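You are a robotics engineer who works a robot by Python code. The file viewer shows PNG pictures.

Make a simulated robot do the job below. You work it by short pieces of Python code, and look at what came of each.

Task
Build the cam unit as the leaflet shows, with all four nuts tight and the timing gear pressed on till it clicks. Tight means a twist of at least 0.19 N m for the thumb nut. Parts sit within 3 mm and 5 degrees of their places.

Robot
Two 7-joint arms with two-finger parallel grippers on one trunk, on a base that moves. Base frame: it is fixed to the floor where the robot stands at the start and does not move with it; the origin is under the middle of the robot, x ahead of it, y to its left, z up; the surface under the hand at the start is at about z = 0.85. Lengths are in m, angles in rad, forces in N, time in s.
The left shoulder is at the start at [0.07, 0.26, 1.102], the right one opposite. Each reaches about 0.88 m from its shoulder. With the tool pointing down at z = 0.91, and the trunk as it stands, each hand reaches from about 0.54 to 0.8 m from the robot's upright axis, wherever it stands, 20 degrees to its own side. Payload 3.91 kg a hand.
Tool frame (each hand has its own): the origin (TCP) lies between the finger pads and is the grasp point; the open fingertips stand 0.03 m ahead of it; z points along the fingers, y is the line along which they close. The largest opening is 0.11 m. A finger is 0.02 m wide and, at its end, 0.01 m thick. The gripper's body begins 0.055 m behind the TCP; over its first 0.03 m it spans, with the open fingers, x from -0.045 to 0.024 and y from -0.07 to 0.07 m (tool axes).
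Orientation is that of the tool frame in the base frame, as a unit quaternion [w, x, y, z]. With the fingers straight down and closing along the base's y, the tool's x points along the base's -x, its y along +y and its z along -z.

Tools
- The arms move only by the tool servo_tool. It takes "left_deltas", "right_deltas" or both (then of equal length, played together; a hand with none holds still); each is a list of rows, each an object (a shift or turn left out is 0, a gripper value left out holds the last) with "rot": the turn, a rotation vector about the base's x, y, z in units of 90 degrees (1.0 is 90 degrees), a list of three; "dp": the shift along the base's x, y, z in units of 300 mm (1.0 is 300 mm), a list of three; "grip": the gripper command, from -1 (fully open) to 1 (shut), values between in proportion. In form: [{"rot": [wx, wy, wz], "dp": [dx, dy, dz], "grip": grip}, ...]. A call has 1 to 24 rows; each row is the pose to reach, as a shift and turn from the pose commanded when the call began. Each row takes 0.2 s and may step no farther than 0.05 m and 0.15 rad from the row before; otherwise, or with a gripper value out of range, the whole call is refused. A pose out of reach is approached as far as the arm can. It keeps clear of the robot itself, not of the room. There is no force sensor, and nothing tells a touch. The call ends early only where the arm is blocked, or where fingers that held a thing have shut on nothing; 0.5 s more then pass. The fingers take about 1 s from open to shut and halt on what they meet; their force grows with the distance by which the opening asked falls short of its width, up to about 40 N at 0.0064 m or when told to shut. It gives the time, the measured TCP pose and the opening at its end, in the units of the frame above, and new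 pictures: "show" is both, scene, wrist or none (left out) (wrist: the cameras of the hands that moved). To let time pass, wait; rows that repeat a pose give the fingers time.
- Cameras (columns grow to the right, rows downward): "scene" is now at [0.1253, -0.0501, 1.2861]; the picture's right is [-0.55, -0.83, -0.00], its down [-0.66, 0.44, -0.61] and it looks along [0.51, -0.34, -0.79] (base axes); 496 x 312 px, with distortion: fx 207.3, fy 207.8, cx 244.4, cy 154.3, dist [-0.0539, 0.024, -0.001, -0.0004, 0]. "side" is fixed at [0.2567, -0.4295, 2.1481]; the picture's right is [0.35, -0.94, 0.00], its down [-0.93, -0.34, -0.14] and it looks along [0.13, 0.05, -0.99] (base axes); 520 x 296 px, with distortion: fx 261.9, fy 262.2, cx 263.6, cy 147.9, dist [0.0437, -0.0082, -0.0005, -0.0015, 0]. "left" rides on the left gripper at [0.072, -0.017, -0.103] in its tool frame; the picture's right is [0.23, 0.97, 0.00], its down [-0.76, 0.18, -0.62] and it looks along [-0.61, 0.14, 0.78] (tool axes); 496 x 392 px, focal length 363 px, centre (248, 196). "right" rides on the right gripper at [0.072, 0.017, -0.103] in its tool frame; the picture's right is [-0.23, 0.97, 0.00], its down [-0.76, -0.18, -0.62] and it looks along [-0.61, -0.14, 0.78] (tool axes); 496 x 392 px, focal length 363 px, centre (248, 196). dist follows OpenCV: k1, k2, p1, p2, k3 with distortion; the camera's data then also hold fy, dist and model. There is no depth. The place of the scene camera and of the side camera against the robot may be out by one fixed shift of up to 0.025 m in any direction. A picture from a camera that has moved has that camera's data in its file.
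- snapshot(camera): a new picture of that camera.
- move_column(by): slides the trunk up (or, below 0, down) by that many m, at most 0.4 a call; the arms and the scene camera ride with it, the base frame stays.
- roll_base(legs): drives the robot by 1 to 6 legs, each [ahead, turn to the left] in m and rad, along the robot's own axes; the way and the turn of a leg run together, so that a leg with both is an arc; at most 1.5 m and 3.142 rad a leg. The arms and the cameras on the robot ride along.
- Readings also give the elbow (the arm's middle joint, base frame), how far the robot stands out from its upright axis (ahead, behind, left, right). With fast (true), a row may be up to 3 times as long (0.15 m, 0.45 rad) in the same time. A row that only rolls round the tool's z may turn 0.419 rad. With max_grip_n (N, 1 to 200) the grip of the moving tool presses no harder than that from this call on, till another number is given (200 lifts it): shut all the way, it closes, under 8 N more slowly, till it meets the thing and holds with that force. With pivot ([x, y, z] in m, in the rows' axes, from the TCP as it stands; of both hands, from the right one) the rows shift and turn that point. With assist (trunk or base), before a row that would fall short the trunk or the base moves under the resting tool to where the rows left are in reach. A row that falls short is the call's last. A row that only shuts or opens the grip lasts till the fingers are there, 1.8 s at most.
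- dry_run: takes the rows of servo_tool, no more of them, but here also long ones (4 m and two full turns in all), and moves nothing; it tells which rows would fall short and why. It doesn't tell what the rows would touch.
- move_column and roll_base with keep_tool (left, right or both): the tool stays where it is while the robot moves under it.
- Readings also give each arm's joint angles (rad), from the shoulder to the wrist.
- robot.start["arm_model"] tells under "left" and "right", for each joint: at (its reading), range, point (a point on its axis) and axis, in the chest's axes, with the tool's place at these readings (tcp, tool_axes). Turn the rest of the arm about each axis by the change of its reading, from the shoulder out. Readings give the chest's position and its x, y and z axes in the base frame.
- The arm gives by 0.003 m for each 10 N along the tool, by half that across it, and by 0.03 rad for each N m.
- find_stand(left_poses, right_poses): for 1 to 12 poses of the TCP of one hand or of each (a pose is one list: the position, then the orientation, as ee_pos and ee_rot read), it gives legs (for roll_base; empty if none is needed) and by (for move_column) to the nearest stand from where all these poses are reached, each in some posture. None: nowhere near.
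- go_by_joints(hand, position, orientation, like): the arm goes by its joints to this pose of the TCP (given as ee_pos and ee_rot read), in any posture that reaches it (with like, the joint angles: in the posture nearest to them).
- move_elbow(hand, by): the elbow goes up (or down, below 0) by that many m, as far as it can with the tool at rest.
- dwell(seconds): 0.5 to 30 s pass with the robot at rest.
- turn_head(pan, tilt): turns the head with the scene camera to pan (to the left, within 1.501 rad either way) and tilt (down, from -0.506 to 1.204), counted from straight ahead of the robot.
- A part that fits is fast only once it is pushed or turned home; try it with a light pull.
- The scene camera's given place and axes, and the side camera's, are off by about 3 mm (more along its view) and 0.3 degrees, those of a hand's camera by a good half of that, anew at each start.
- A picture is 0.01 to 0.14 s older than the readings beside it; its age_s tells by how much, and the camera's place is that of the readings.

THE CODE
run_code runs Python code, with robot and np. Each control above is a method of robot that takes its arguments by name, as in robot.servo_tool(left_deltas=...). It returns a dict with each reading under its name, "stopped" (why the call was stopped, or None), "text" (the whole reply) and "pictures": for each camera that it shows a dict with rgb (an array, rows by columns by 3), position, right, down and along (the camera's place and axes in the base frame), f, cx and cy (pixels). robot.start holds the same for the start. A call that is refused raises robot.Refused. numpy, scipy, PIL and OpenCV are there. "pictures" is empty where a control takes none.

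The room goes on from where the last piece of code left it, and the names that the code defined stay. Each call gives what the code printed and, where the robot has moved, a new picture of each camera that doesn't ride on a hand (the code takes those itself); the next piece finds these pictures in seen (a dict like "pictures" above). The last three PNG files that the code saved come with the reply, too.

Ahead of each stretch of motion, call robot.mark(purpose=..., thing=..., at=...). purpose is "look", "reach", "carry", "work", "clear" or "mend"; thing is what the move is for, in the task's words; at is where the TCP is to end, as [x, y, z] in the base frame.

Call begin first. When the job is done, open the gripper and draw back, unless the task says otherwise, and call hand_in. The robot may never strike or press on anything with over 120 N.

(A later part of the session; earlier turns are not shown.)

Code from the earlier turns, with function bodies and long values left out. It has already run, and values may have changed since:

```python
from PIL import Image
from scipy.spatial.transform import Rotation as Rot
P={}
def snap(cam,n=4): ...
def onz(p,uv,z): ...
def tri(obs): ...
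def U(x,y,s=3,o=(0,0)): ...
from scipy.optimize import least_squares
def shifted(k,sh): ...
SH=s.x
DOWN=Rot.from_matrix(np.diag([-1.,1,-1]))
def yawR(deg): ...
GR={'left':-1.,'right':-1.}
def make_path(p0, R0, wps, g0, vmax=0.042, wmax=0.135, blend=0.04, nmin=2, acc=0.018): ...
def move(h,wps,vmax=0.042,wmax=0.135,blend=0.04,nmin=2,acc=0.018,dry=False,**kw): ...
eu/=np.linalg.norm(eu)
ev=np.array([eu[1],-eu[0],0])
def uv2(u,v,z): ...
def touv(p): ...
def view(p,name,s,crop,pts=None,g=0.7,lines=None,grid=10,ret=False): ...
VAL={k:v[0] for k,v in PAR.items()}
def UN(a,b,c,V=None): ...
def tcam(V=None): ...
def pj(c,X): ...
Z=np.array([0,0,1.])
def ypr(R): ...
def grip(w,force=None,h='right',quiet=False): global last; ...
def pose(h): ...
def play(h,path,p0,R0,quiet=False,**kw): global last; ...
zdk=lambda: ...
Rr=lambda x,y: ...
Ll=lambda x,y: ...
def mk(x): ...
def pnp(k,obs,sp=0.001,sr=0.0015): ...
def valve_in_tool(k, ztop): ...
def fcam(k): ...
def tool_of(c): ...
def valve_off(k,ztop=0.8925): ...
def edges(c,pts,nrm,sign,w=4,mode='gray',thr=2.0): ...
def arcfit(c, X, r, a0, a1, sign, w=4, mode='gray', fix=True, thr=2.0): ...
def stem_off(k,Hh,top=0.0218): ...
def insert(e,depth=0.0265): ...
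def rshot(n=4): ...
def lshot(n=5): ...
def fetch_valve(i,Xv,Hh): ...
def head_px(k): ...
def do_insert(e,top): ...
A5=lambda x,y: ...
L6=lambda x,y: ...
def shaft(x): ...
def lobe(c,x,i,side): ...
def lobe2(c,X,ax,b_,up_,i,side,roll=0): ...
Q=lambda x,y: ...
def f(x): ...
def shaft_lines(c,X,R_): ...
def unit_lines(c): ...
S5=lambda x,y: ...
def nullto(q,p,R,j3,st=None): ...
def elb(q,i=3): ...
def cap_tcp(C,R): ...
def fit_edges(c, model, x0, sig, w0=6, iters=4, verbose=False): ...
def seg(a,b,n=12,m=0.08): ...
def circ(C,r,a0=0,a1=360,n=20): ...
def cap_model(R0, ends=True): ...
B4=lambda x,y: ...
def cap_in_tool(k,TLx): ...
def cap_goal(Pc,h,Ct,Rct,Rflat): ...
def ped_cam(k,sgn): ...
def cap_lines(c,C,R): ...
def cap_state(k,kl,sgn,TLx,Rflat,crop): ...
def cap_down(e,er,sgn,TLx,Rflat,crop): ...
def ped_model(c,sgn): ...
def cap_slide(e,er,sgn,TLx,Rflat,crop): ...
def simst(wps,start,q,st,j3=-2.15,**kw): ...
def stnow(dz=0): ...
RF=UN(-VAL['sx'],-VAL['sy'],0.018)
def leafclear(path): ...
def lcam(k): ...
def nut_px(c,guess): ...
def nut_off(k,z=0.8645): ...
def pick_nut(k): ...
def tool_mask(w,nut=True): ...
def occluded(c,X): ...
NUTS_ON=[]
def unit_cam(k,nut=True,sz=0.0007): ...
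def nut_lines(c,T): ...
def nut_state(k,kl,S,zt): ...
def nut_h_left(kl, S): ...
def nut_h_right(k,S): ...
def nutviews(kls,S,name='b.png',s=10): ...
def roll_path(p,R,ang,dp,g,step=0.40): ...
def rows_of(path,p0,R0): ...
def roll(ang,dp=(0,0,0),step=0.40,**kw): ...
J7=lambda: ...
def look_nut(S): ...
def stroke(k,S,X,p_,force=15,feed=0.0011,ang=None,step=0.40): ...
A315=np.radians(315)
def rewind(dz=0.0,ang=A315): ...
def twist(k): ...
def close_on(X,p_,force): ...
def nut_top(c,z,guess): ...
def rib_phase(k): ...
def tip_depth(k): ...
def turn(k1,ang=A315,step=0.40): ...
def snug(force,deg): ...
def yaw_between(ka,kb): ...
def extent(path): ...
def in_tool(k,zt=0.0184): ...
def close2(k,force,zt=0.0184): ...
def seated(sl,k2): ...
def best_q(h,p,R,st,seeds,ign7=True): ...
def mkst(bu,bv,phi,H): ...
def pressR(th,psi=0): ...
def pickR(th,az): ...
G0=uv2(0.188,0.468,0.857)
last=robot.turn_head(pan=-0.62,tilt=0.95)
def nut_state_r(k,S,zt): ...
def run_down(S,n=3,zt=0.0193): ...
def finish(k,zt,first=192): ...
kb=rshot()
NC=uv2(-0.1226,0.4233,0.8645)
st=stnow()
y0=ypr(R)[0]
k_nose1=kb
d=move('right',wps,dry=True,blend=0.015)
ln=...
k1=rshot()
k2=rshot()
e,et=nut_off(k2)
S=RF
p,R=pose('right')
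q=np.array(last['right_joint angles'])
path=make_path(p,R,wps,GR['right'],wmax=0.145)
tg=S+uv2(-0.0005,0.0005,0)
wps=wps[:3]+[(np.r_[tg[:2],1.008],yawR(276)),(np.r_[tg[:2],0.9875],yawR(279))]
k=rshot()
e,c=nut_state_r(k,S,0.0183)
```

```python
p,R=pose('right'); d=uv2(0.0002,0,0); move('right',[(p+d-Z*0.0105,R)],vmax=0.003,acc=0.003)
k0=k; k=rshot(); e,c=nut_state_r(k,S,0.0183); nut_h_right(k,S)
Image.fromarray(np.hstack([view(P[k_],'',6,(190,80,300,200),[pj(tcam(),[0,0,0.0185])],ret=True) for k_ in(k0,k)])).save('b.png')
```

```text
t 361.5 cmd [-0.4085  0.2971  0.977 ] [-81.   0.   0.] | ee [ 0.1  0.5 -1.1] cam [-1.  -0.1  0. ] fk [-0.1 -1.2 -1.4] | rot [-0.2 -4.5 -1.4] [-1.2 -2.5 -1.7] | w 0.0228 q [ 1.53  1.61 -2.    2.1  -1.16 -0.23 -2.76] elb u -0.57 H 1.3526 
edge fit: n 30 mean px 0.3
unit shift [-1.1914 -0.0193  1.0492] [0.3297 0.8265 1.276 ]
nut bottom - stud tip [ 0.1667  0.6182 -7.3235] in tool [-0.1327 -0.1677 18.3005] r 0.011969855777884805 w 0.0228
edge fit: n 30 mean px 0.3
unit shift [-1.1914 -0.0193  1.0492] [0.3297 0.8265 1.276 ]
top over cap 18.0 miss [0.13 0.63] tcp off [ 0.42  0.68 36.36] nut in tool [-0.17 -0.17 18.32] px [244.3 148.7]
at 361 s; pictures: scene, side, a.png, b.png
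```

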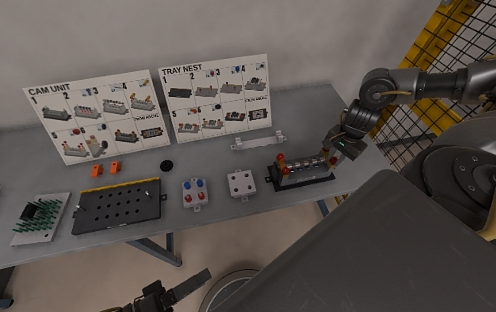

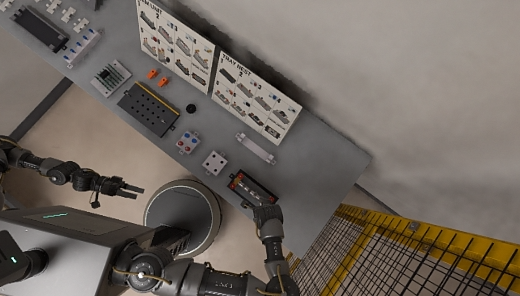

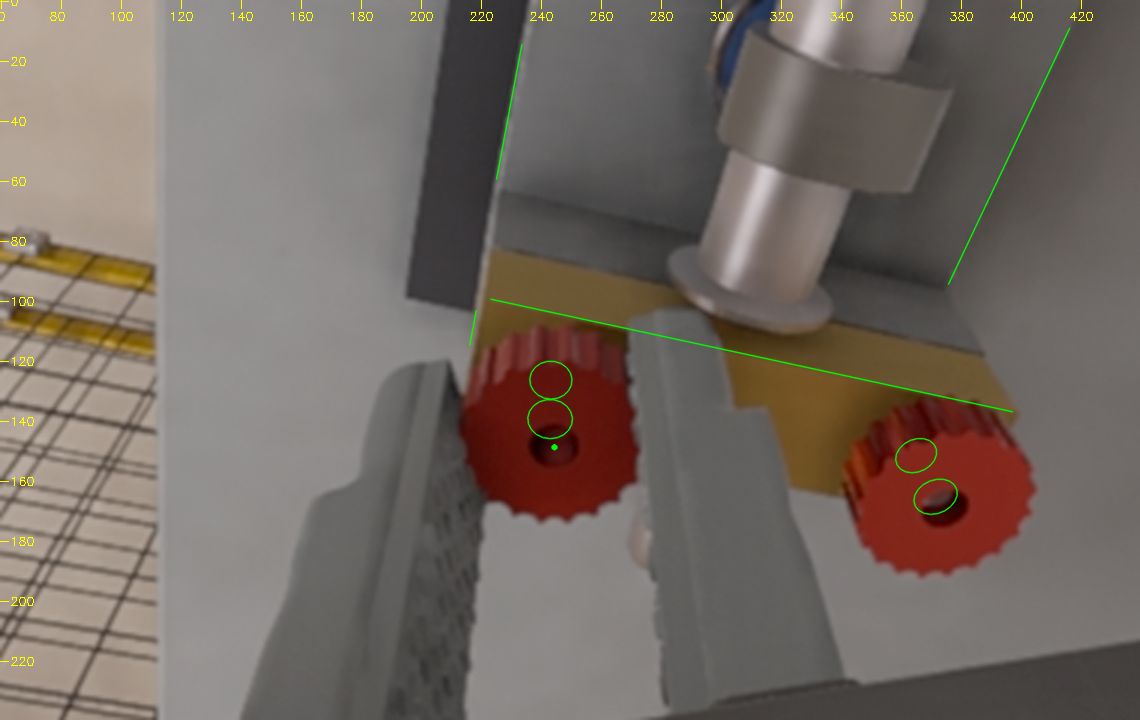

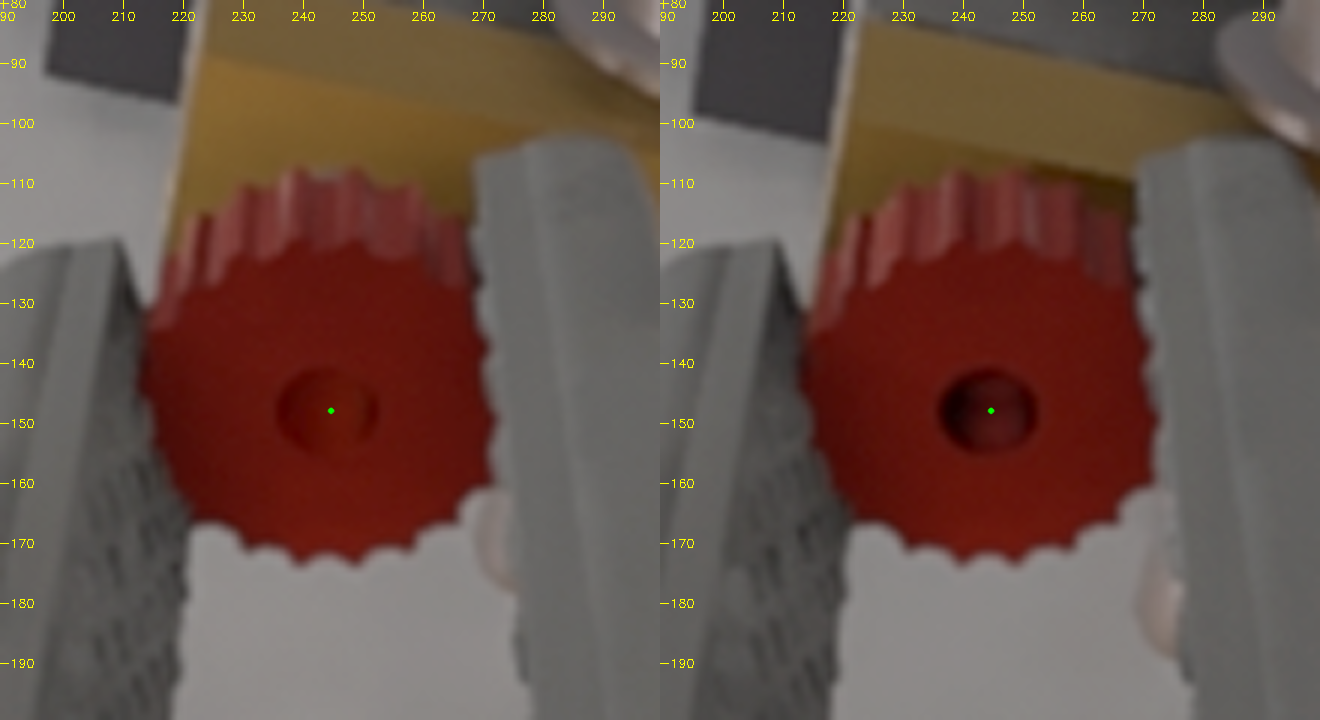

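```python
robot.mark(purpose='work',thing='thumb nut 4',at=np.r_[S[:2],0.972].tolist())
k1=k; roll(A315,uv2(0,0,-0.002))
k2=rshot(); print('ribs',[ (rib_phase(k_),P[k_]['w']) for k_ in (k0,k1,k2)],'lag',twist(k2),'depth',tip_depth(k1),tip_depth(k2)); X,p_=nut_h_right(k2,S)
Image.fromarray(np.hstack([view(P[k_],'',6,(190,80,300,200),[pj(tcam(),[0,0,0.0185])],ret=True) for k_ in(k1,k2)])).save('a.png')
```

```text
t 364.8 cmd [-0.4085  0.2971  0.975 ] [-36.   0.   0.] | ee [-0.1 -0.6 -0.8] cam [-0.4  0.4  1.2] fk [ 0.5 -0.9  0.3] | rot [-2.  -0.  -4.4] [-2.5 -2.9 -1.6] | w 0.0229 q [ 1.24  1.61 -1.72  2.1  -1.14 -0.23  2.74] elb u -0.57 H 1.3512 
ribs [(4.17, 0.0228), (4.2, 0.0228), (4.43, 0.0229)] lag [-4.4, -1.6] depth 5.95 6.63
edge fit: n 38 mean px 0.36
unit shift [-1.6866  1.2705 -1.5669] [-0.0489 -0.2884 -1.4487]
top over cap 17.6 miss [0.25 0.16] tcp off [ 1.16 -0.85 37.71] nut in tool [-1.2  -0.51 20.09] px [244.2 148.7]
at 365 s; pictures: scene, side, a.png
```

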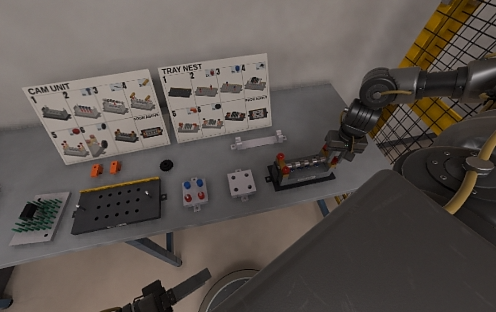

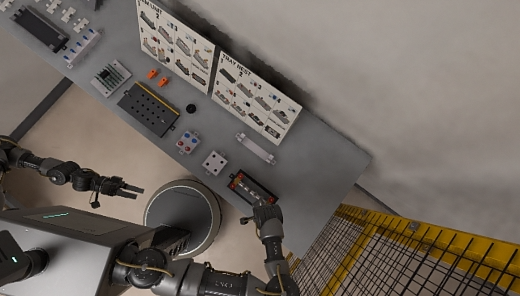

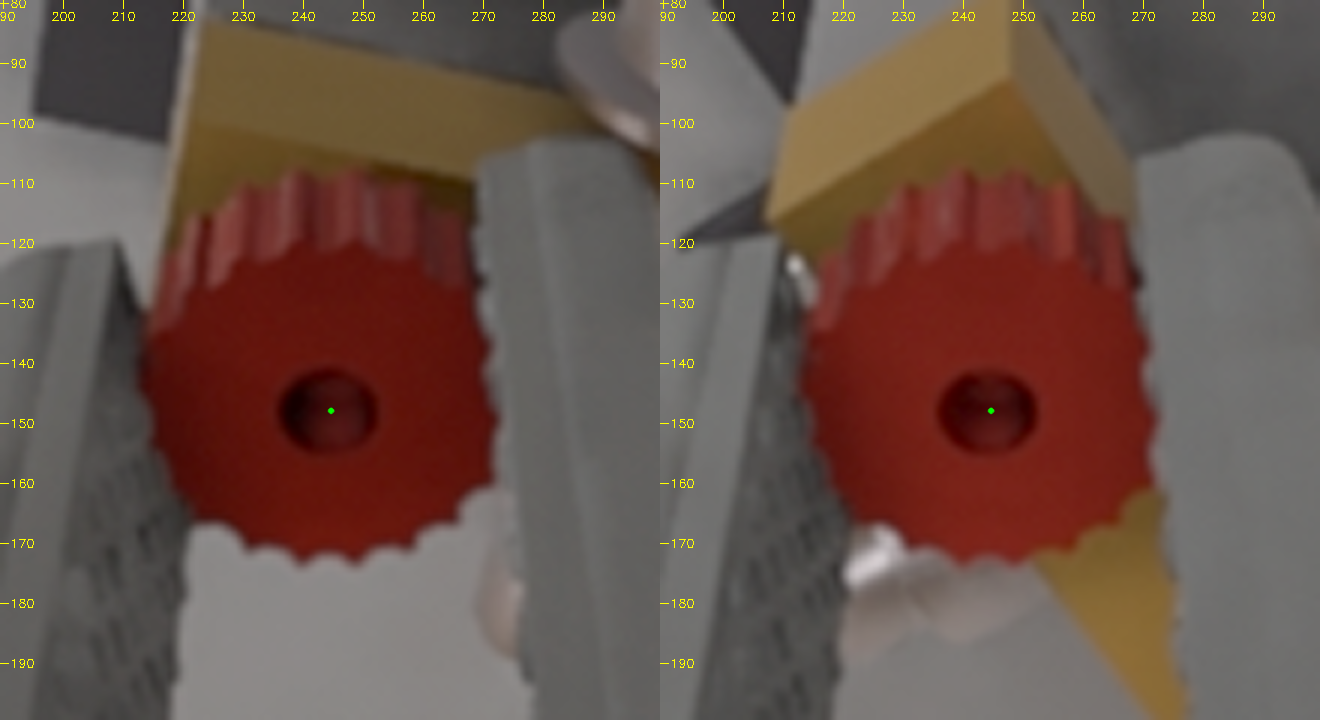

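```python
k=run_down(S,zt=0.0183)
```

```text
edge fit: n 23 mean px 0.29
unit shift [-0.4293 -1.09    1.4993] [ 0.1652 -0.0566 -0.4086]
top over cap 17.4 miss [0.17 0.77] tcp off [ 0.59  0.75 34.86] nut in tool [-0.33 -0.2  17.48] px [244.4 150.2]
in tool [-0.8 -0.3 18.3] shut: ribs -4.63 w 0.0227 lag [-7.0, -1.6]
turned 315 rib shift -0.0 w 0.0227 lag mrad [-6.3, -4.4] depth 5.83 J7 2.749 r251
edge fit: n 30 mean px 0.31
unit shift [-1.0807 -0.5108  1.2206] [0.4204 1.265  3.421 ]
top over cap 16.2 miss [0.11 0.56] tcp off [ 0.11  1.02 33.73] nut in tool [ 0.27 -0.46 17.52] px [243.4 148.9]
in tool [-0.2 -0.6 18.3] shut: ribs 4.24 w 0.023 lag [-1.4, 1.8]
turned 315 rib shift -0.5 w 0.023 lag mrad [-6.3, -3.1] depth 6.12 J7 2.749 r254
edge fit: n 23 mean px 0.26
unit shift [-0.1705 -0.378   1.0632] [0.0795 0.0168 0.4961]
top over cap 15.2 miss [0.18 0.81] tcp off [-0.33  0.86 32.81] nut in tool [ 0.58  0.17 17.57] px [244.8 147.9]
in tool [ 0.2  0.1 18.3] shut: ribs -4.47 w 0.0228 lag [-1.4, 1.8]
turned 315 rib shift 0.3 w 0.0228 lag mrad [-1.9, -1.5] depth 5.2 J7 2.747 r257
edge fit: n 22 mean px 0.23
unit shift [-0.1912 -0.7448  1.7262] [0.0793 0.0443 0.9169]
top over cap 14.6 miss [0.12 0.59] tcp off [-0.4   0.94 31.26] nut in tool [ 0.74 -0.12 16.7 ] px [243.9 148.9]
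t 398.5 cmd [-0.4091  0.2973  0.9727] [-81.   0.   0.] | ee [ 1.1 -0.2 -1. ] cam [-0.6 -0.7 -0.3] fk [ 0.5 -0.1 -1.6] | rot [-5.8 -6.8 -4.2] [-4.5 -5.2 -4. ] | w 0.0338 q [ 0.25  1.62 -0.79  2.1  -1.06 -0.23 -2.74] elb u -0.57 H 1.3511
at 398 s; pictures: scene, side, a.png
```

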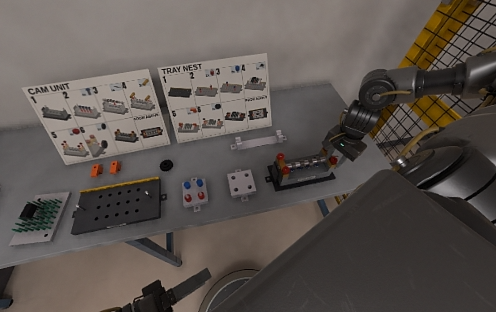

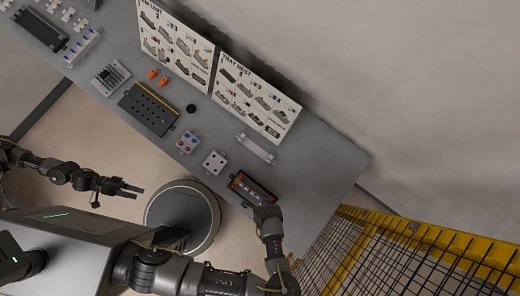

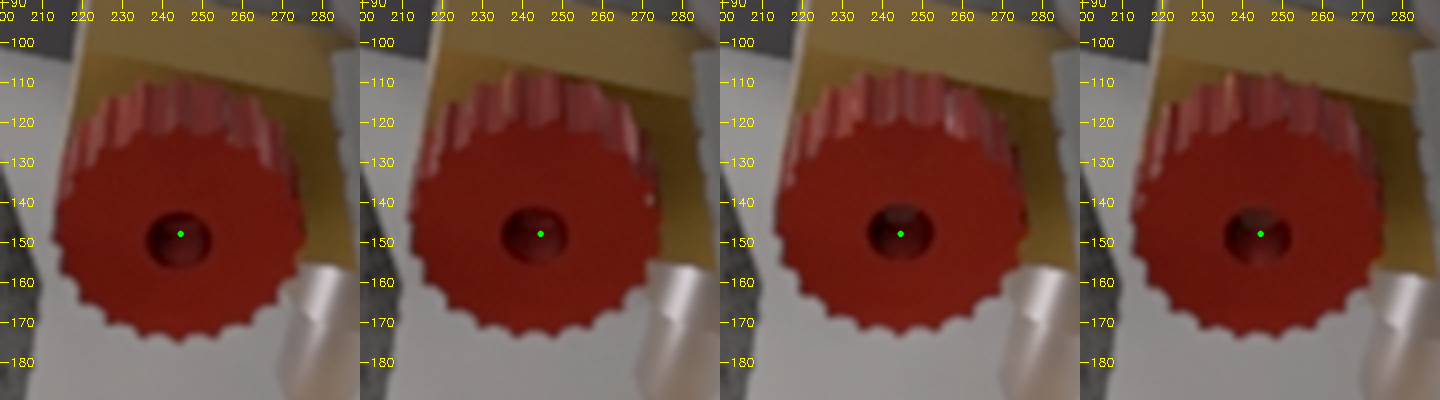

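```python
ka=finish(k,0.0183,first=202)
```

```text
in tool [-0.2 -0.3 18.3] shut: ribs 4.25 w 0.0225 lag [-4.2, -3.7]
turned 202 rib shift -0.7 w 0.0226 lag mrad [1.5, 4.6] depth 4.53 J7 0.761 r260
turned 13 rib shift -3.7 w 0.0227 lag mrad [5.7, 6.7] depth 4.47 J7 0.991 r261
total 215.0625
at 403 s; pictures: scene, side
```

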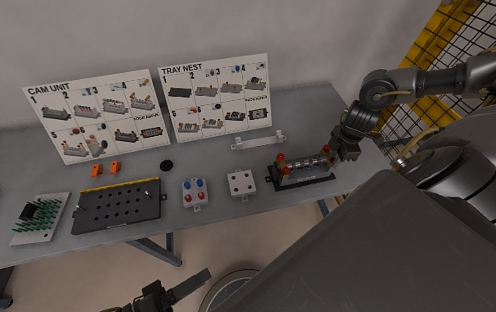

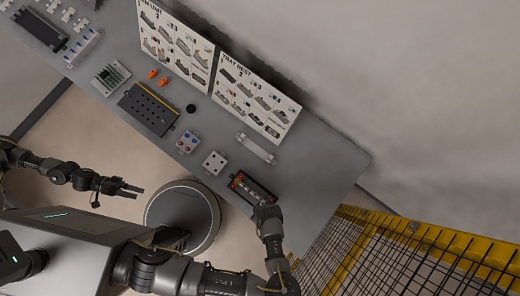

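```python
ka=snug(40,3)
robot.mark(purpose='clear',thing='thumb nut 4',at=pose('right')[0].tolist())
grip(0.040); kb=rshot(); print(yaw_between(ka,kb), rib_phase(ka), rib_phase(kb), tip_depth(kb)); nut_h_right(kb,S)
view(P[kb],'a.png',2.5,(0,0,496,260),grid=20)
```

```text
snug 40 3 ribs 0.57 0.77 w 0.0225 lag mrad [15.9, 16.5] depth 4.55 r263
t 405.5 cmd [-0.4091  0.2973  0.9721] [60.9  0.   0. ] | ee [ 1.3 -1.4 -1.6] cam [-1.5 -0.6  0.6] fk [ 0.8 -1.4  0. ] | rot [-2.6  5.8 -4.7] [-2.8  4.3 -3. ] | w 0.0407 q [ 0.24  1.63 -0.8   2.1  -1.04 -0.22  1.05] elb u -0.57 H 1.3517 
[20.6, 19.5] 0.77 -0.64 4.42
edge fit: n 10 mean px 0.28
unit shift [-0.4726  1.2601 -0.389 ] [-0.054   0.0351 -0.0753]
top over cap 16.0 miss [ 0.31 -0.61] tcp off [-0.44 -1.59 32.93] nut in tool [-0.84 -0.78 16.97] px [243.2 152.3]
at 405 s; pictures: scene, side, a.png
```

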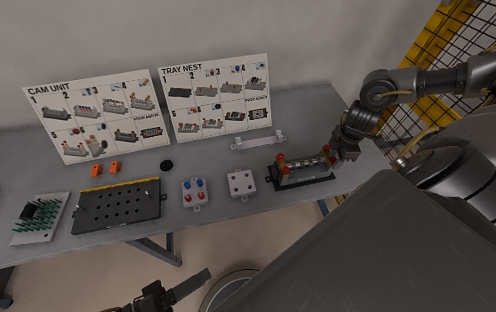

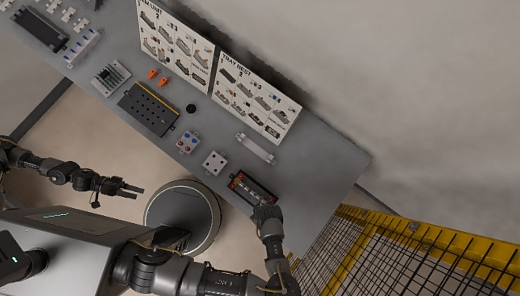

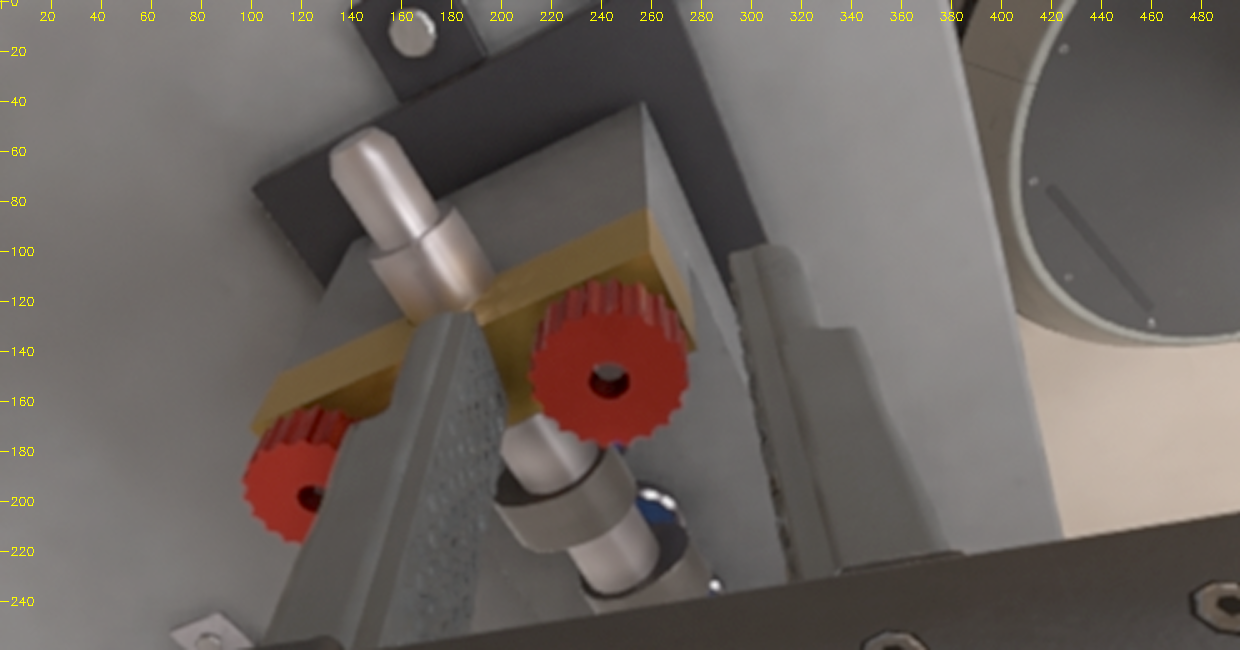

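```python
NUTS_ON.append((-1,-1)); k_nose2=kb
print({a:VAL[a] for a in('u','v','z','yaw')})
def cyl_lines(c,a0,a1,r):
    return [[pj(c,UN(a_,r*np.cos(t),r*np.sin(t))) for t in np.linspace(0,2*np.pi,40)] for a_ in(a0,a1)]
ims=[]
for k_,cr in((k_nose2,(110,35,220,145)),(k_nose1,(230,0,340,110))):
    c,L_=unit_cam(k_); ln=cyl_lines(c,-0.112,-0.131,0.006)+cyl_lines(c,-0.097,-0.112,0.0085)+cyl_lines(c,-0.134,-0.134,0.004)
    ims.append(view(c,'',6,cr,lines=ln,ret=True))
Image.fromarray(np.hstack(ims)).save('a.png')
P['s6']=snap('scene',8); sc=shifted('s6',SH); g=pj(sc,G0).astype(int)
view(sc,'b.png',16,(g[0]-25,g[1]-20,g[0]+25,g[1]+25),[pj(sc,G0)],g=0.45)
view(sc,'c.png',12,(55,115,160,168),g=0.8)
```

```text
{'u': np.float64(-0.3202220545425354), 'v': np.float64(0.32476017905216564), 'z': np.float64(0.921043061296632), 'yaw': np.float64(-0.0025189945866340574)}
edge fit: n 10 mean px 0.28
unit shift [-0.4726  1.2601 -0.389 ] [-0.054   0.0351 -0.0753]
edge fit: n 51 mean px 0.12
unit shift [0.0333 0.9148 0.1924] [ 0.0624 -0.1368  1.6425]
at 405 s; pictures: a.png, b.png, c.png
```

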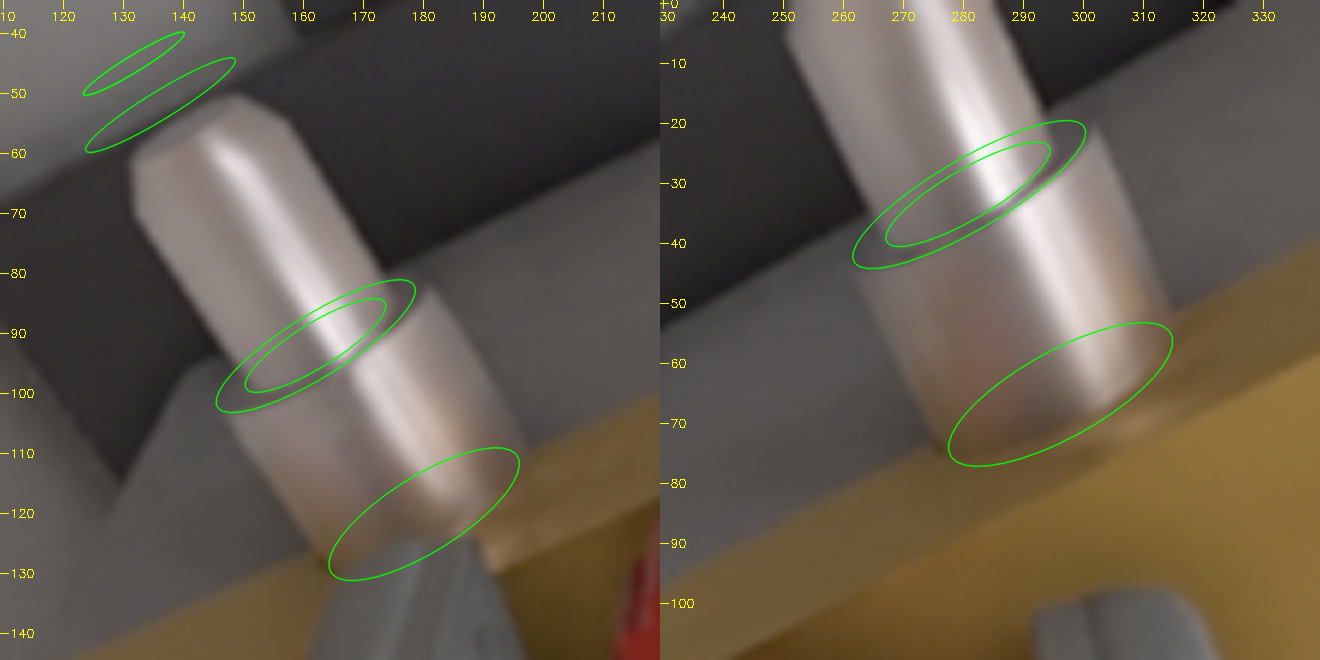

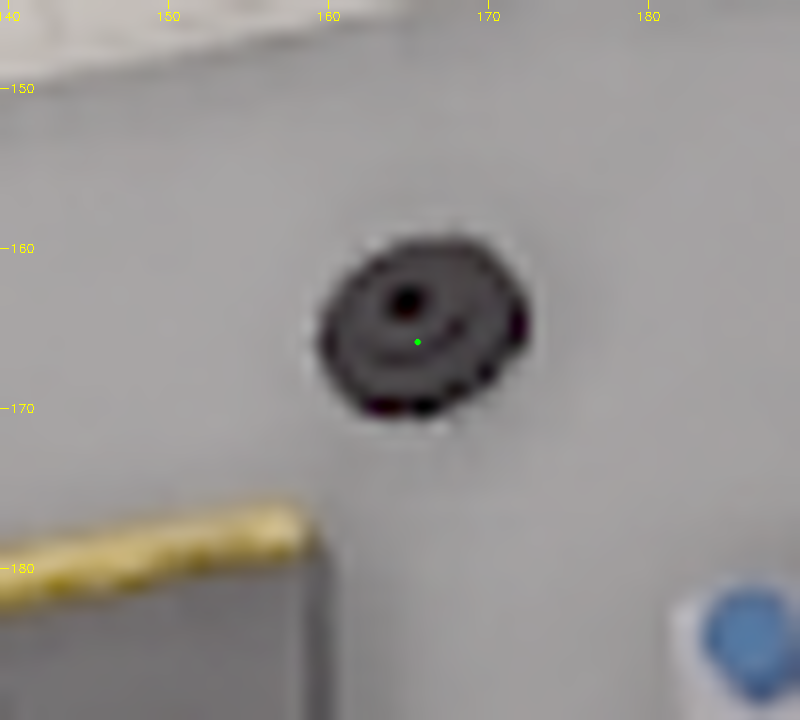

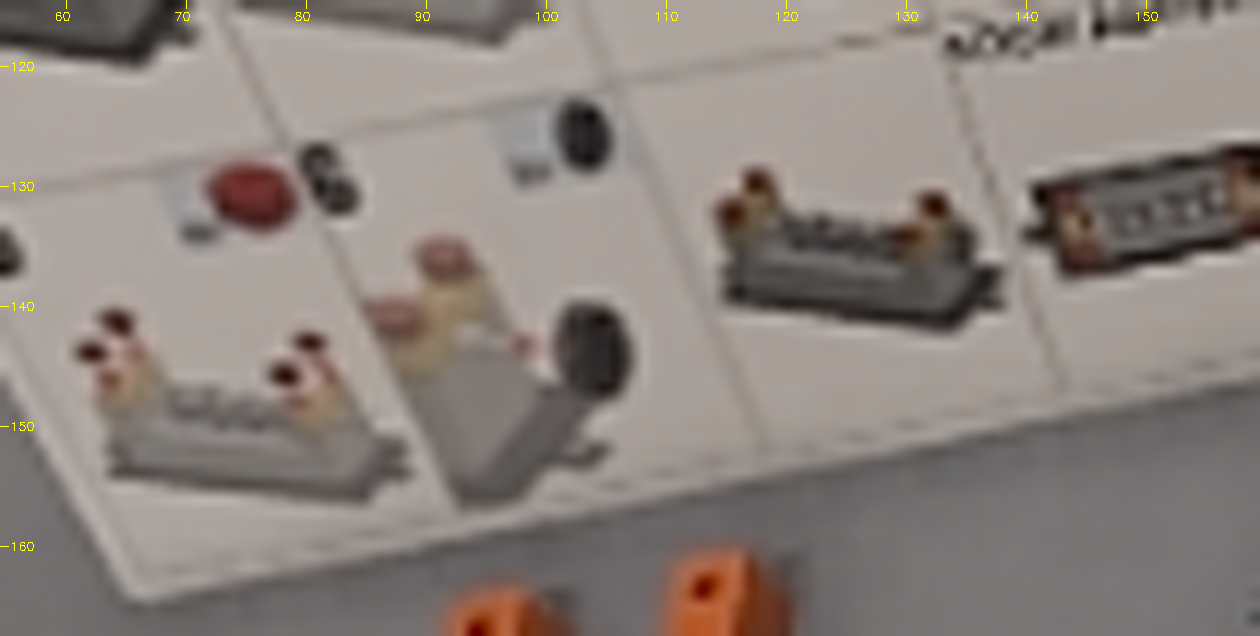

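```python
ims=[]
for k_,s_ in(('s6',9),('s2',5)):
    c=shifted(k_,SH); g=pj(c,uv2(0.17,0.39,0.86)).astype(int); w=int(315/s_)
    ims.append(view(c,'',s_,(g[0]-w,g[1]-w,g[0]+w,g[1]+w),ret=True))
h=min(i.shape[0] for i in ims); Image.fromarray(ims[0]).save('a.png'); Image.fromarray(ims[1]).save('b.png')
```

```text
at 405 s; pictures: a.png, b.png
```

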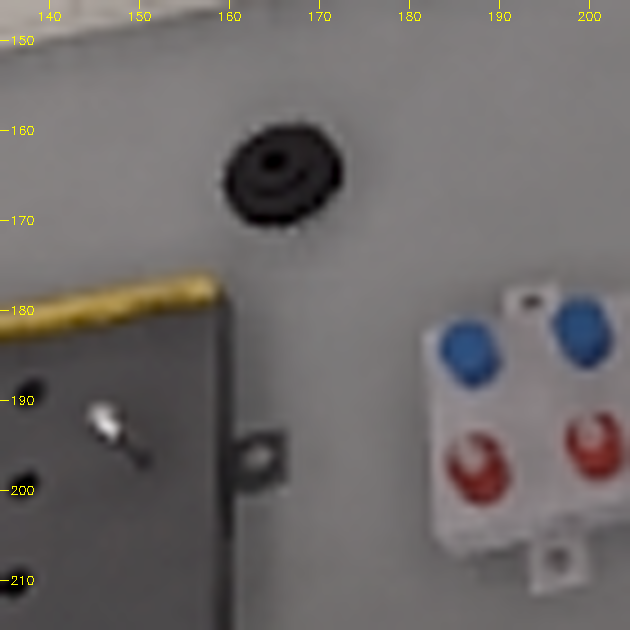

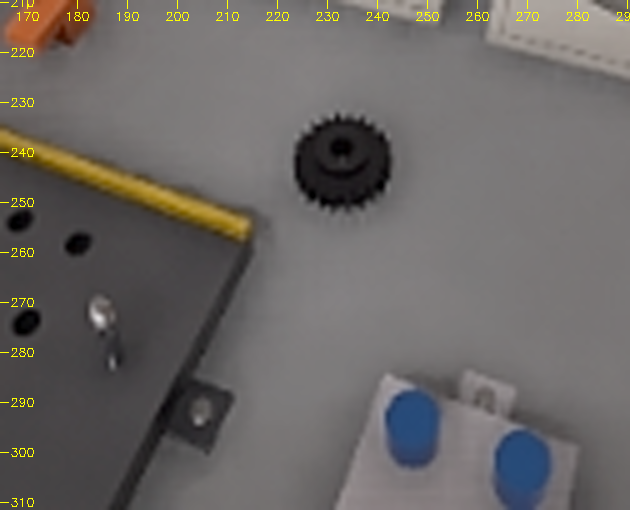

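```python
c6,c2=shifted('s6',SH),shifted('s2',SH)
OB={}
for nm,a,b in(('corner',(158.3,176.2),(214.3,253)),('stud',(146,191.8),(184.5,271.5)),('blue1',(186.5,183.7),(247.2,292)),('blue2',(199,181.3),(269.2,300.5)),('bore',(164.9,163.3),(232.8,239))):
    r_=tri([(c6,a),(c2,b)]); X=r_[0] if isinstance(r_,tuple) else r_; OB[nm]=X; print(nm,touv(X).round(4),r_[1] if isinstance(r_,tuple) else '')
TH=31
def pick_pose(G,az,clear=0.001,th=TH):
    R=pickR(th,az); a=np.radians(az); d=np.sin(a)*eu+np.cos(a)*ev
    return np.r_[G[:2],0.85+clear]-0.003*d-R.apply([-0.01,0,0.03]),R
def hand_clear(p,R,w,X):
    x=R.inv().apply(X-p); db=lambda lo,hi:np.linalg.norm(np.maximum(0,np.maximum(np.array(lo)-x,x-np.array(hi))),axis=-1)
    return np.minimum.reduce([db([-.045,-.07,-.11],[.024,.07,-.055]),db([-.012,w/2,-.055],[.012,w/2+.018,.03]),db([-.012,-w/2-.018,-.055],[.012,-w/2,.03]),db([.055,-.005,-.145],[.11,.045,-.09])])
OBS=np.array([OB['corner']+eu*t for t in np.arange(0,0.2,0.01)]+[OB['stud'],OB['blue1'],OB['blue2']])
for az in(0,20,40,60,75,90,110):
    p_,R_=pick_pose(G0,az); d=hand_clear(p_,R_,0.075,OBS); print(az,d[:20].min().round(3),d[20:].round(3),leafclear([(p_,R_,0),(p_+Z*0.06,R_,0)]),ypr(R_).round(0))
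```

```text
corner [0.2021 0.3936 0.9078] [0.0015, 0.0015]
stud [0.2286 0.3222 0.9384] [0.0001, 0.0001]
blue1 [0.1078 0.3484 0.8949] [0.0016, 0.0016]
blue2 [0.0635 0.3492 0.893 ] [0.0014, 0.0014]
bore [0.1709 0.4266 0.9312] [0.0007, 0.0007]
0 0.0 [0.043 0.044 0.069] 0.095 [163.  31.   0.]
20 0.004 [0.029 0.06  0.073] 0.085 [-177.   31.    0.]
40 0.008 [0.055 0.063 0.087] 0.078 [-157.   31.    0.]
60 0.016 [0.077 0.051 0.084] 0.074 [-137.   31.    0.]
75 0.021 [0.084 0.041 0.071] 0.073 [-122.   31.    0.]
90 0.029 [0.096 0.051 0.068] 0.071 [-107.   31.    0.]
110 0.044 [0.118 0.077 0.085] 0.053 [-87.  31.   0.]
at 405 s; pictures: none, as the robot has not moved
```

```python
AZ=72
Gs=onz(c6,(165.9,164.9),0.858); print(touv(Gs),touv(onz(c2,(233.1,241.8),0.858)))
pp,Rp=pick_pose(G0,AZ); hov=pp-Rp.apply([0,0,0.07])
p,R=pose('right'); q=np.array(last['right_joint angles']); st=stnow()
def yp(y_,t_): return Rot.from_euler('ZY',[y_,t_],degrees=True)*DOWN
print(ypr(Rp))
wps=[(p+Z*0.032,R),(uv2(-0.27,0.40,1.005),yp(115,0)),(uv2(-0.08,0.43,1.0),yp(175,8),0.06),(hov-Rp.apply([0,0,0.04])-0.02*eu,yp(228,28),0.075),(hov,Rp,0.075)]
s1,q1=simst(wps,(p,R),q,st,blend=0.016,wmax=0.145); d=move('right',wps,dry=True,blend=0.016,wmax=0.145)
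path=make_path(p,R,wps,GR['right'],blend=0.016,wmax=0.145); print(leafclear(path))
for a in path: print(touv(a[0]).round(3),end=' ')
```

```text
[0.1887 0.4718 0.858 ] [0.1902 0.4676 0.858 ]
[-125.0943   31.        0.    ]
n 25 err 0.0 marg [1.38 0.77 0.6  0.37 0.01 1.7  1.55] elb u min -0.568 q [ 1.4   0.37 -1.97  1.4  -0.56 -0.16 -1.46] elb [-0.19  0.37  1.28] J5 [0.01 0.42 1.17] J6 [0.05 0.42 1.1 ]
25 rows; every row is in reach
0.111
[-0.409  0.297  0.986] [-0.402  0.303  1.004] [-0.381  0.318  1.004] [-0.36   0.333  1.004] [-0.339  0.349  1.005] [-0.318  0.364  1.005] [-0.297  0.38   1.005] [-0.276  0.395  1.005] [-0.252  0.403  1.005] [-0.227  0.407  1.004] [-0.201  0.411  1.003] [-0.175  0.415  1.003] [-0.15   0.419  1.002] [-0.124  0.423  1.001] [-0.099  0.427  1.   ] [-0.073  0.431  0.999] [-0.046  0.433  0.996] [-0.02   0.436  0.992] [0.007 0.438 0.989] [0.034 0.441 0.985] [0.06  0.443 0.982] [0.087 0.446 0.978] [0.115 0.449 0.967] [0.136 0.453 0.949] [0.144 0.454 0.942]
at 405 s; pictures: scene, side
```

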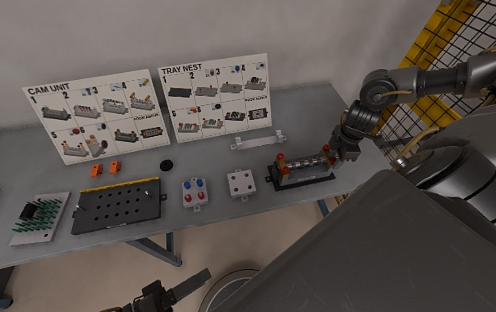

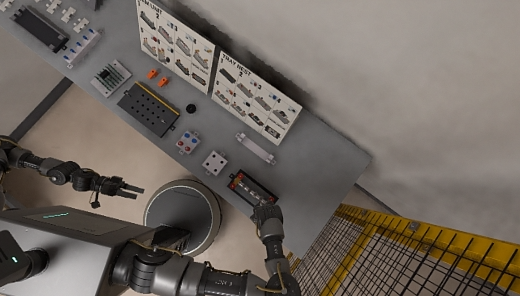

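```python
kw=dict(blend=0.016,wmax=0.148,acc=0.0205); print(len(make_path(p,R,wps,GR['right'],**kw)))
robot.mark(purpose='reach',thing='timing gear',at=pp.tolist())
move('right',wps,**kw)
kg1=rshot(8); c=fcam(kg1); g=pj(c,G0).astype(int)
view(c,'a.png',2,(0,0,496,392),[pj(c,G0)],grid=50); view(c,'b.png',7,(g[0]-65,g[1]-60,g[0]+65,g[1]+60),g=0.45)
```

```text
24
t 410.8 cmd [0.1443 0.4538 0.9419] [-125.1   31.     0. ] | ee [ 1.6 -1.8 -1.2] cam [ 1.8 -0.1 -0.1] fk [ 2.6 -1.8 -0.3] | rot [ 0.6 -2.4  3.3] [ 0.6 -2.2  5.9] | w 0.0735 q [ 1.38  0.38 -1.92  1.39 -0.59 -0.17 -1.48] elb u -0.19 H 1.3528
at 411 s; pictures: scene, side, a.png, b.png
```

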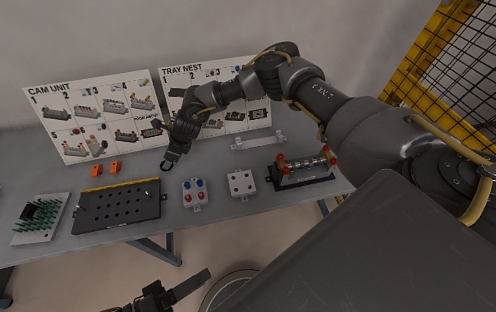

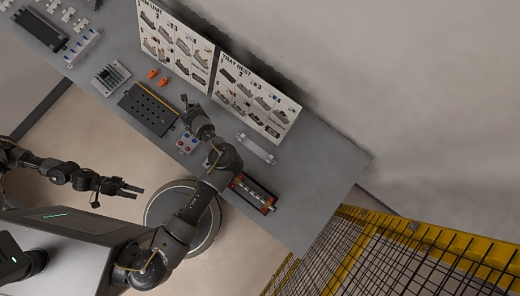

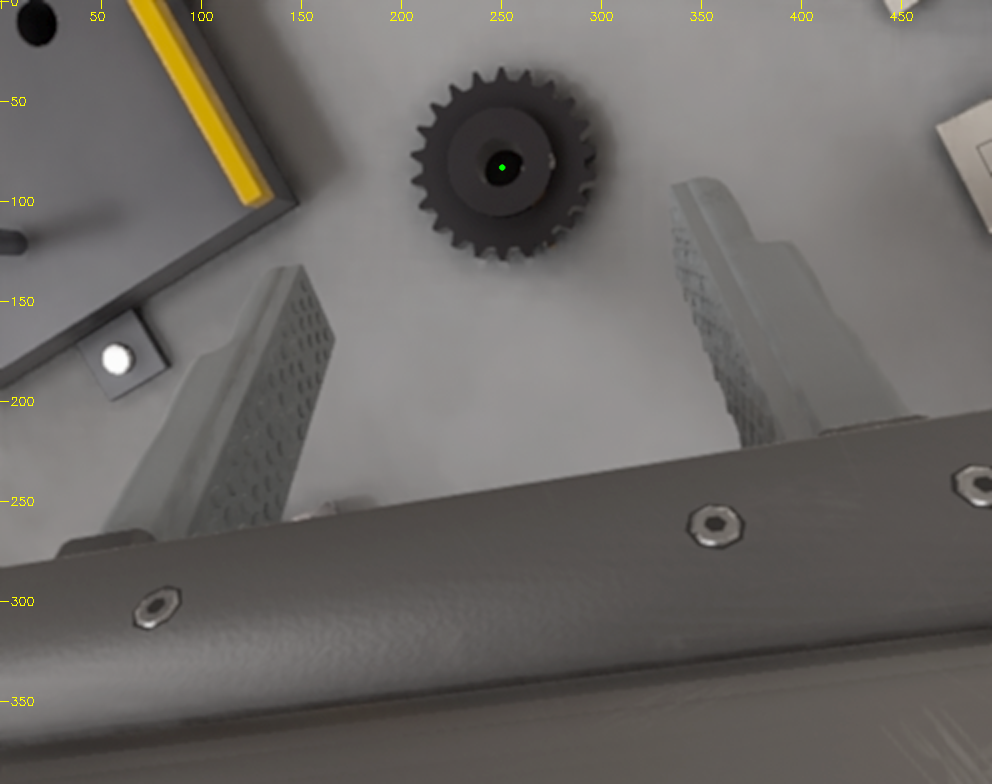

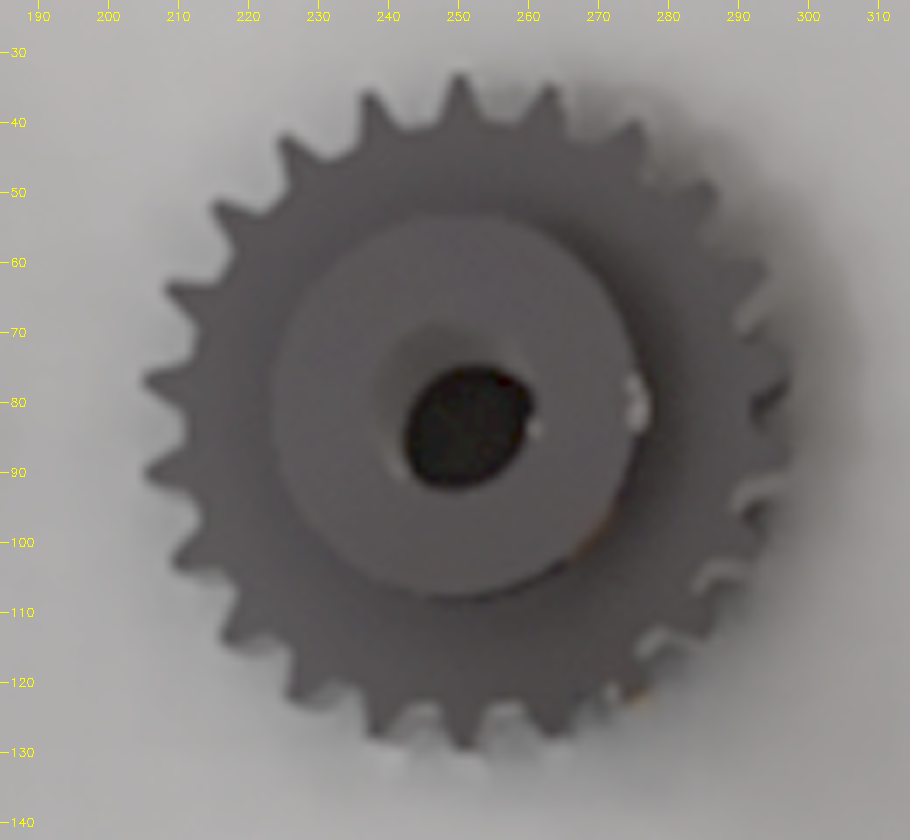

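```python
o=(g[0]-65,g[1]-60)
tips=[(459,74),(550,86),(637,122),(710,182),(369,92),(283,135),(213,204),(165,288),(143,381),(145,473),(172,567),(222,641),(288,699),(372,738),(464,749),(558,737)]
def circfit(W_):
    s_=least_squares(lambda x:np.linalg.norm(W_-x[:2],axis=1)-x[2],np.r_[W_.mean(0),0.02]); return s_.x,np.abs(s_.fun).mean()
tp=[U(x,y,7,o) for x,y in tips]
hub=[U(x,y,7,o) for x,y in[(455,213),(272,400),(455,594),(637,400),(582,262),(328,268),(325,540),(590,535)]]
bot=[U(x,y,7,o) for x,y in[(480,365),(452,371),(425,391),(409,418),(404,442),(510,371)]]
for nm,pts,zs in(('tips',tp,(0.856,0.858,0.860,0.862)),('hub',hub,(0.866,0.868,0.870,0.872)),('bot',bot,(0.85,0.851))):
    for z_ in zs:
        x,r_=circfit(np.array([onz(c,q_,z_)[:2] for q_ in pts])); print(nm,z_,touv(np.r_[x[:2],0]).round(5),round(x[2]*1e3,2),round(r_*1e3,2))
print(touv(c['position']),touv(onz(c,(137,100),0.864)),touv(onz(c,(131,98),0.872)))
```

```text
tips 0.856 [0.1887 0.4681 0.    ] 26.25 0.07
tips 0.858 [0.1883 0.4681 0.    ] 26.0 0.07
tips 0.86 [0.1879 0.4682 0.    ] 25.75 0.07
tips 0.862 [0.1875 0.4682 0.    ] 25.5 0.07
hub 0.866 [0.1878 0.4683 0.    ] 14.11 0.07
hub 0.868 [0.1875 0.4683 0.    ] 13.97 0.07
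hub 0.87 [0.1871 0.4684 0.    ] 13.83 0.07
hub 0.872 [0.1867 0.4684 0.    ] 13.69 0.07
bot 0.85 [0.1872 0.4683 0.    ] 6.31 0.01
bot 0.851 [0.187  0.4684 0.    ] 6.28 0.01
[0.1485 0.4724 1.0661] [0.211  0.4078 0.864 ] [0.2111 0.408  0.872 ]
at 411 s; pictures: none, as the robot has not moved
```

```python
G=uv2(0.1874,0.4683,0.856)
pp,Rp=pick_pose(G,AZ,clear=0.0013); p,R=pose('right'); err=tool_of(c)[0]-p; print(touv(err))
move('right',[(pp-err-Rp.apply([0,0,0.025]),Rp,0.066),(pp-err,Rp)],vmax=0.02,acc=0.006,blend=0.005)
kg2=rshot(8); c=fcam(kg2); p_,R_=tool_of(c); print('corner',touv(p_+R_.apply([-0.01,0,0.03])),'gear in tool',R_.inv().apply(G-p_)*1e3)
ln=[[pj(c,x) for x in circ(np.r_[G[:2],z_],r_,n=40)] for z_,r_ in((0.869,0.0139),(0.85,0.0063),(0.862,0.0255))]
view(c,'a.png',4,(120,40,390,250),lines=ln,g=0.5,grid=20)
```

```text
[ 0.0017 -0.001  -0.0006]
t 412.7 cmd [0.1763 0.4662 0.8828] [-125.1   31.     0. ] | ee [ 0.9 -0.2 -1.7] cam [ 1.5 -0.9 -0.3] fk [ 1.8 -0.8 -0.5] | rot [ 2.3 -0.7  2. ] [ 1.5 -0.7  2.9] | w 0.0661 q [ 1.26  0.23 -1.94  1.08 -0.51 -0.07 -1.58] elb u -0.14 H 1.3528 
corner [0.184  0.4677 0.8509] gear in tool [-4.4994 -0.4737 27.3907]
at 413 s; pictures: scene, side, a.png
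```

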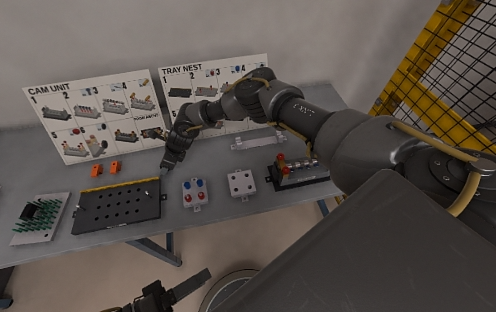

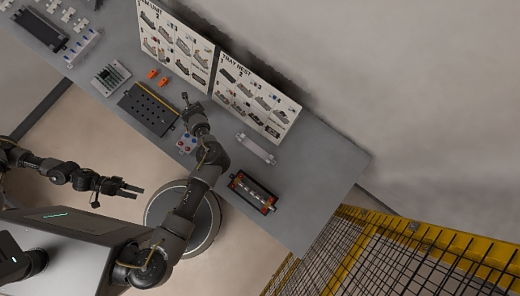

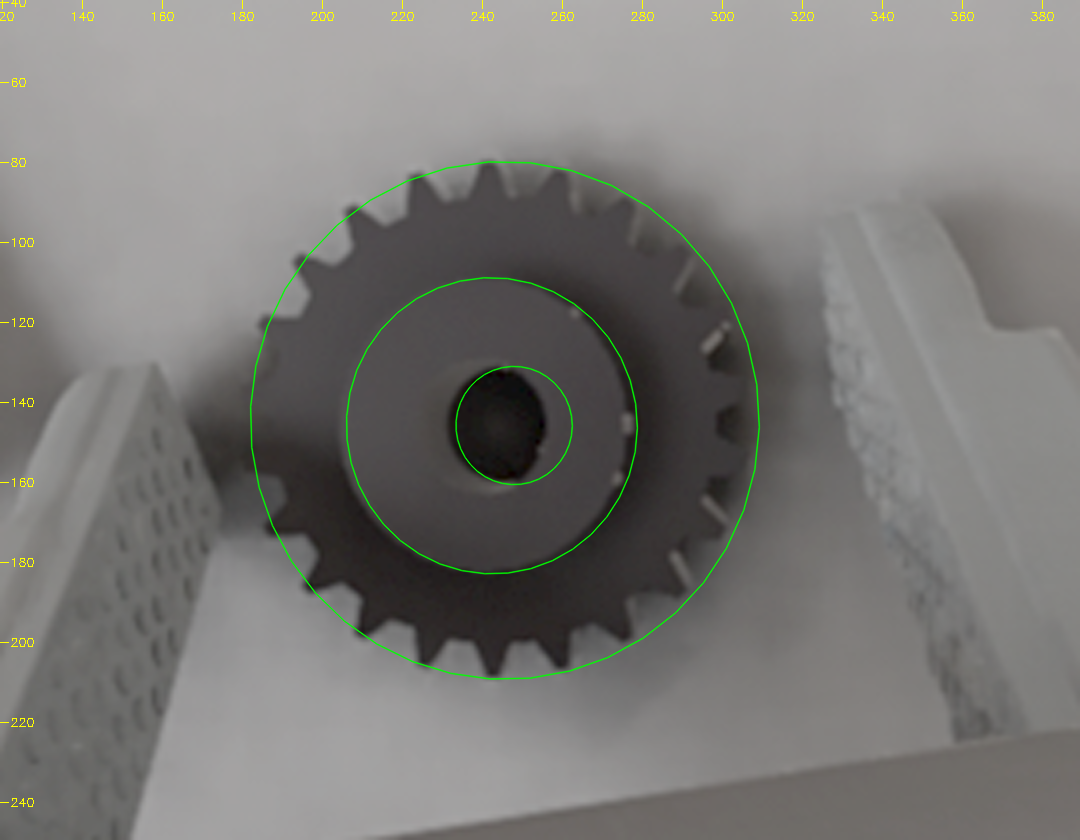

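```python
p,R=pose('right'); a=np.radians(AZ); dd=np.sin(a)*eu+np.cos(a)*ev
pn=p+0.0015*dd+R.apply([0,-0.0011,0])
play('right',[(pn,R,GR['right']),(pn,R,1.0)],p,R,max_grip_n=40)
kg3=rshot(8); c=fcam(kg3); p_,R_=tool_of(c); print('corner',touv(p_+R_.apply([-0.01,0,0.03])),'gear in tool',R_.inv().apply(G-p_)*1e3)
ln=[[pj(c,x) for x in circ(np.r_[G[:2],z_],r_,n=40)] for z_,r_ in((0.869,0.0139),(0.85,0.0063),(0.862,0.0255))]
view(c,'a.png',4,(120,40,390,250),lines=ln,g=0.5,grid=20)
```

```text
t 414.2 cmd [0.1781 0.4656 0.8828] [-125.1   31.     0. ] | ee [ 0.6  1.4 -0.7] cam [2.2 0.8 0.1] fk [ 1.9 -0.2 -0.5] | rot [ 2.3 -3.4  1.8] [ 1.6 -1.4  3.2] | w 0.0504 q [ 1.26  0.22 -1.94  1.08 -0.51 -0.07 -1.57] elb u -0.14 H 1.3528 
corner [0.1859 0.4688 0.8516] gear in tool [-6.6903 -0.8895 26.8835]
at 414 s; pictures: scene, side, a.png
```

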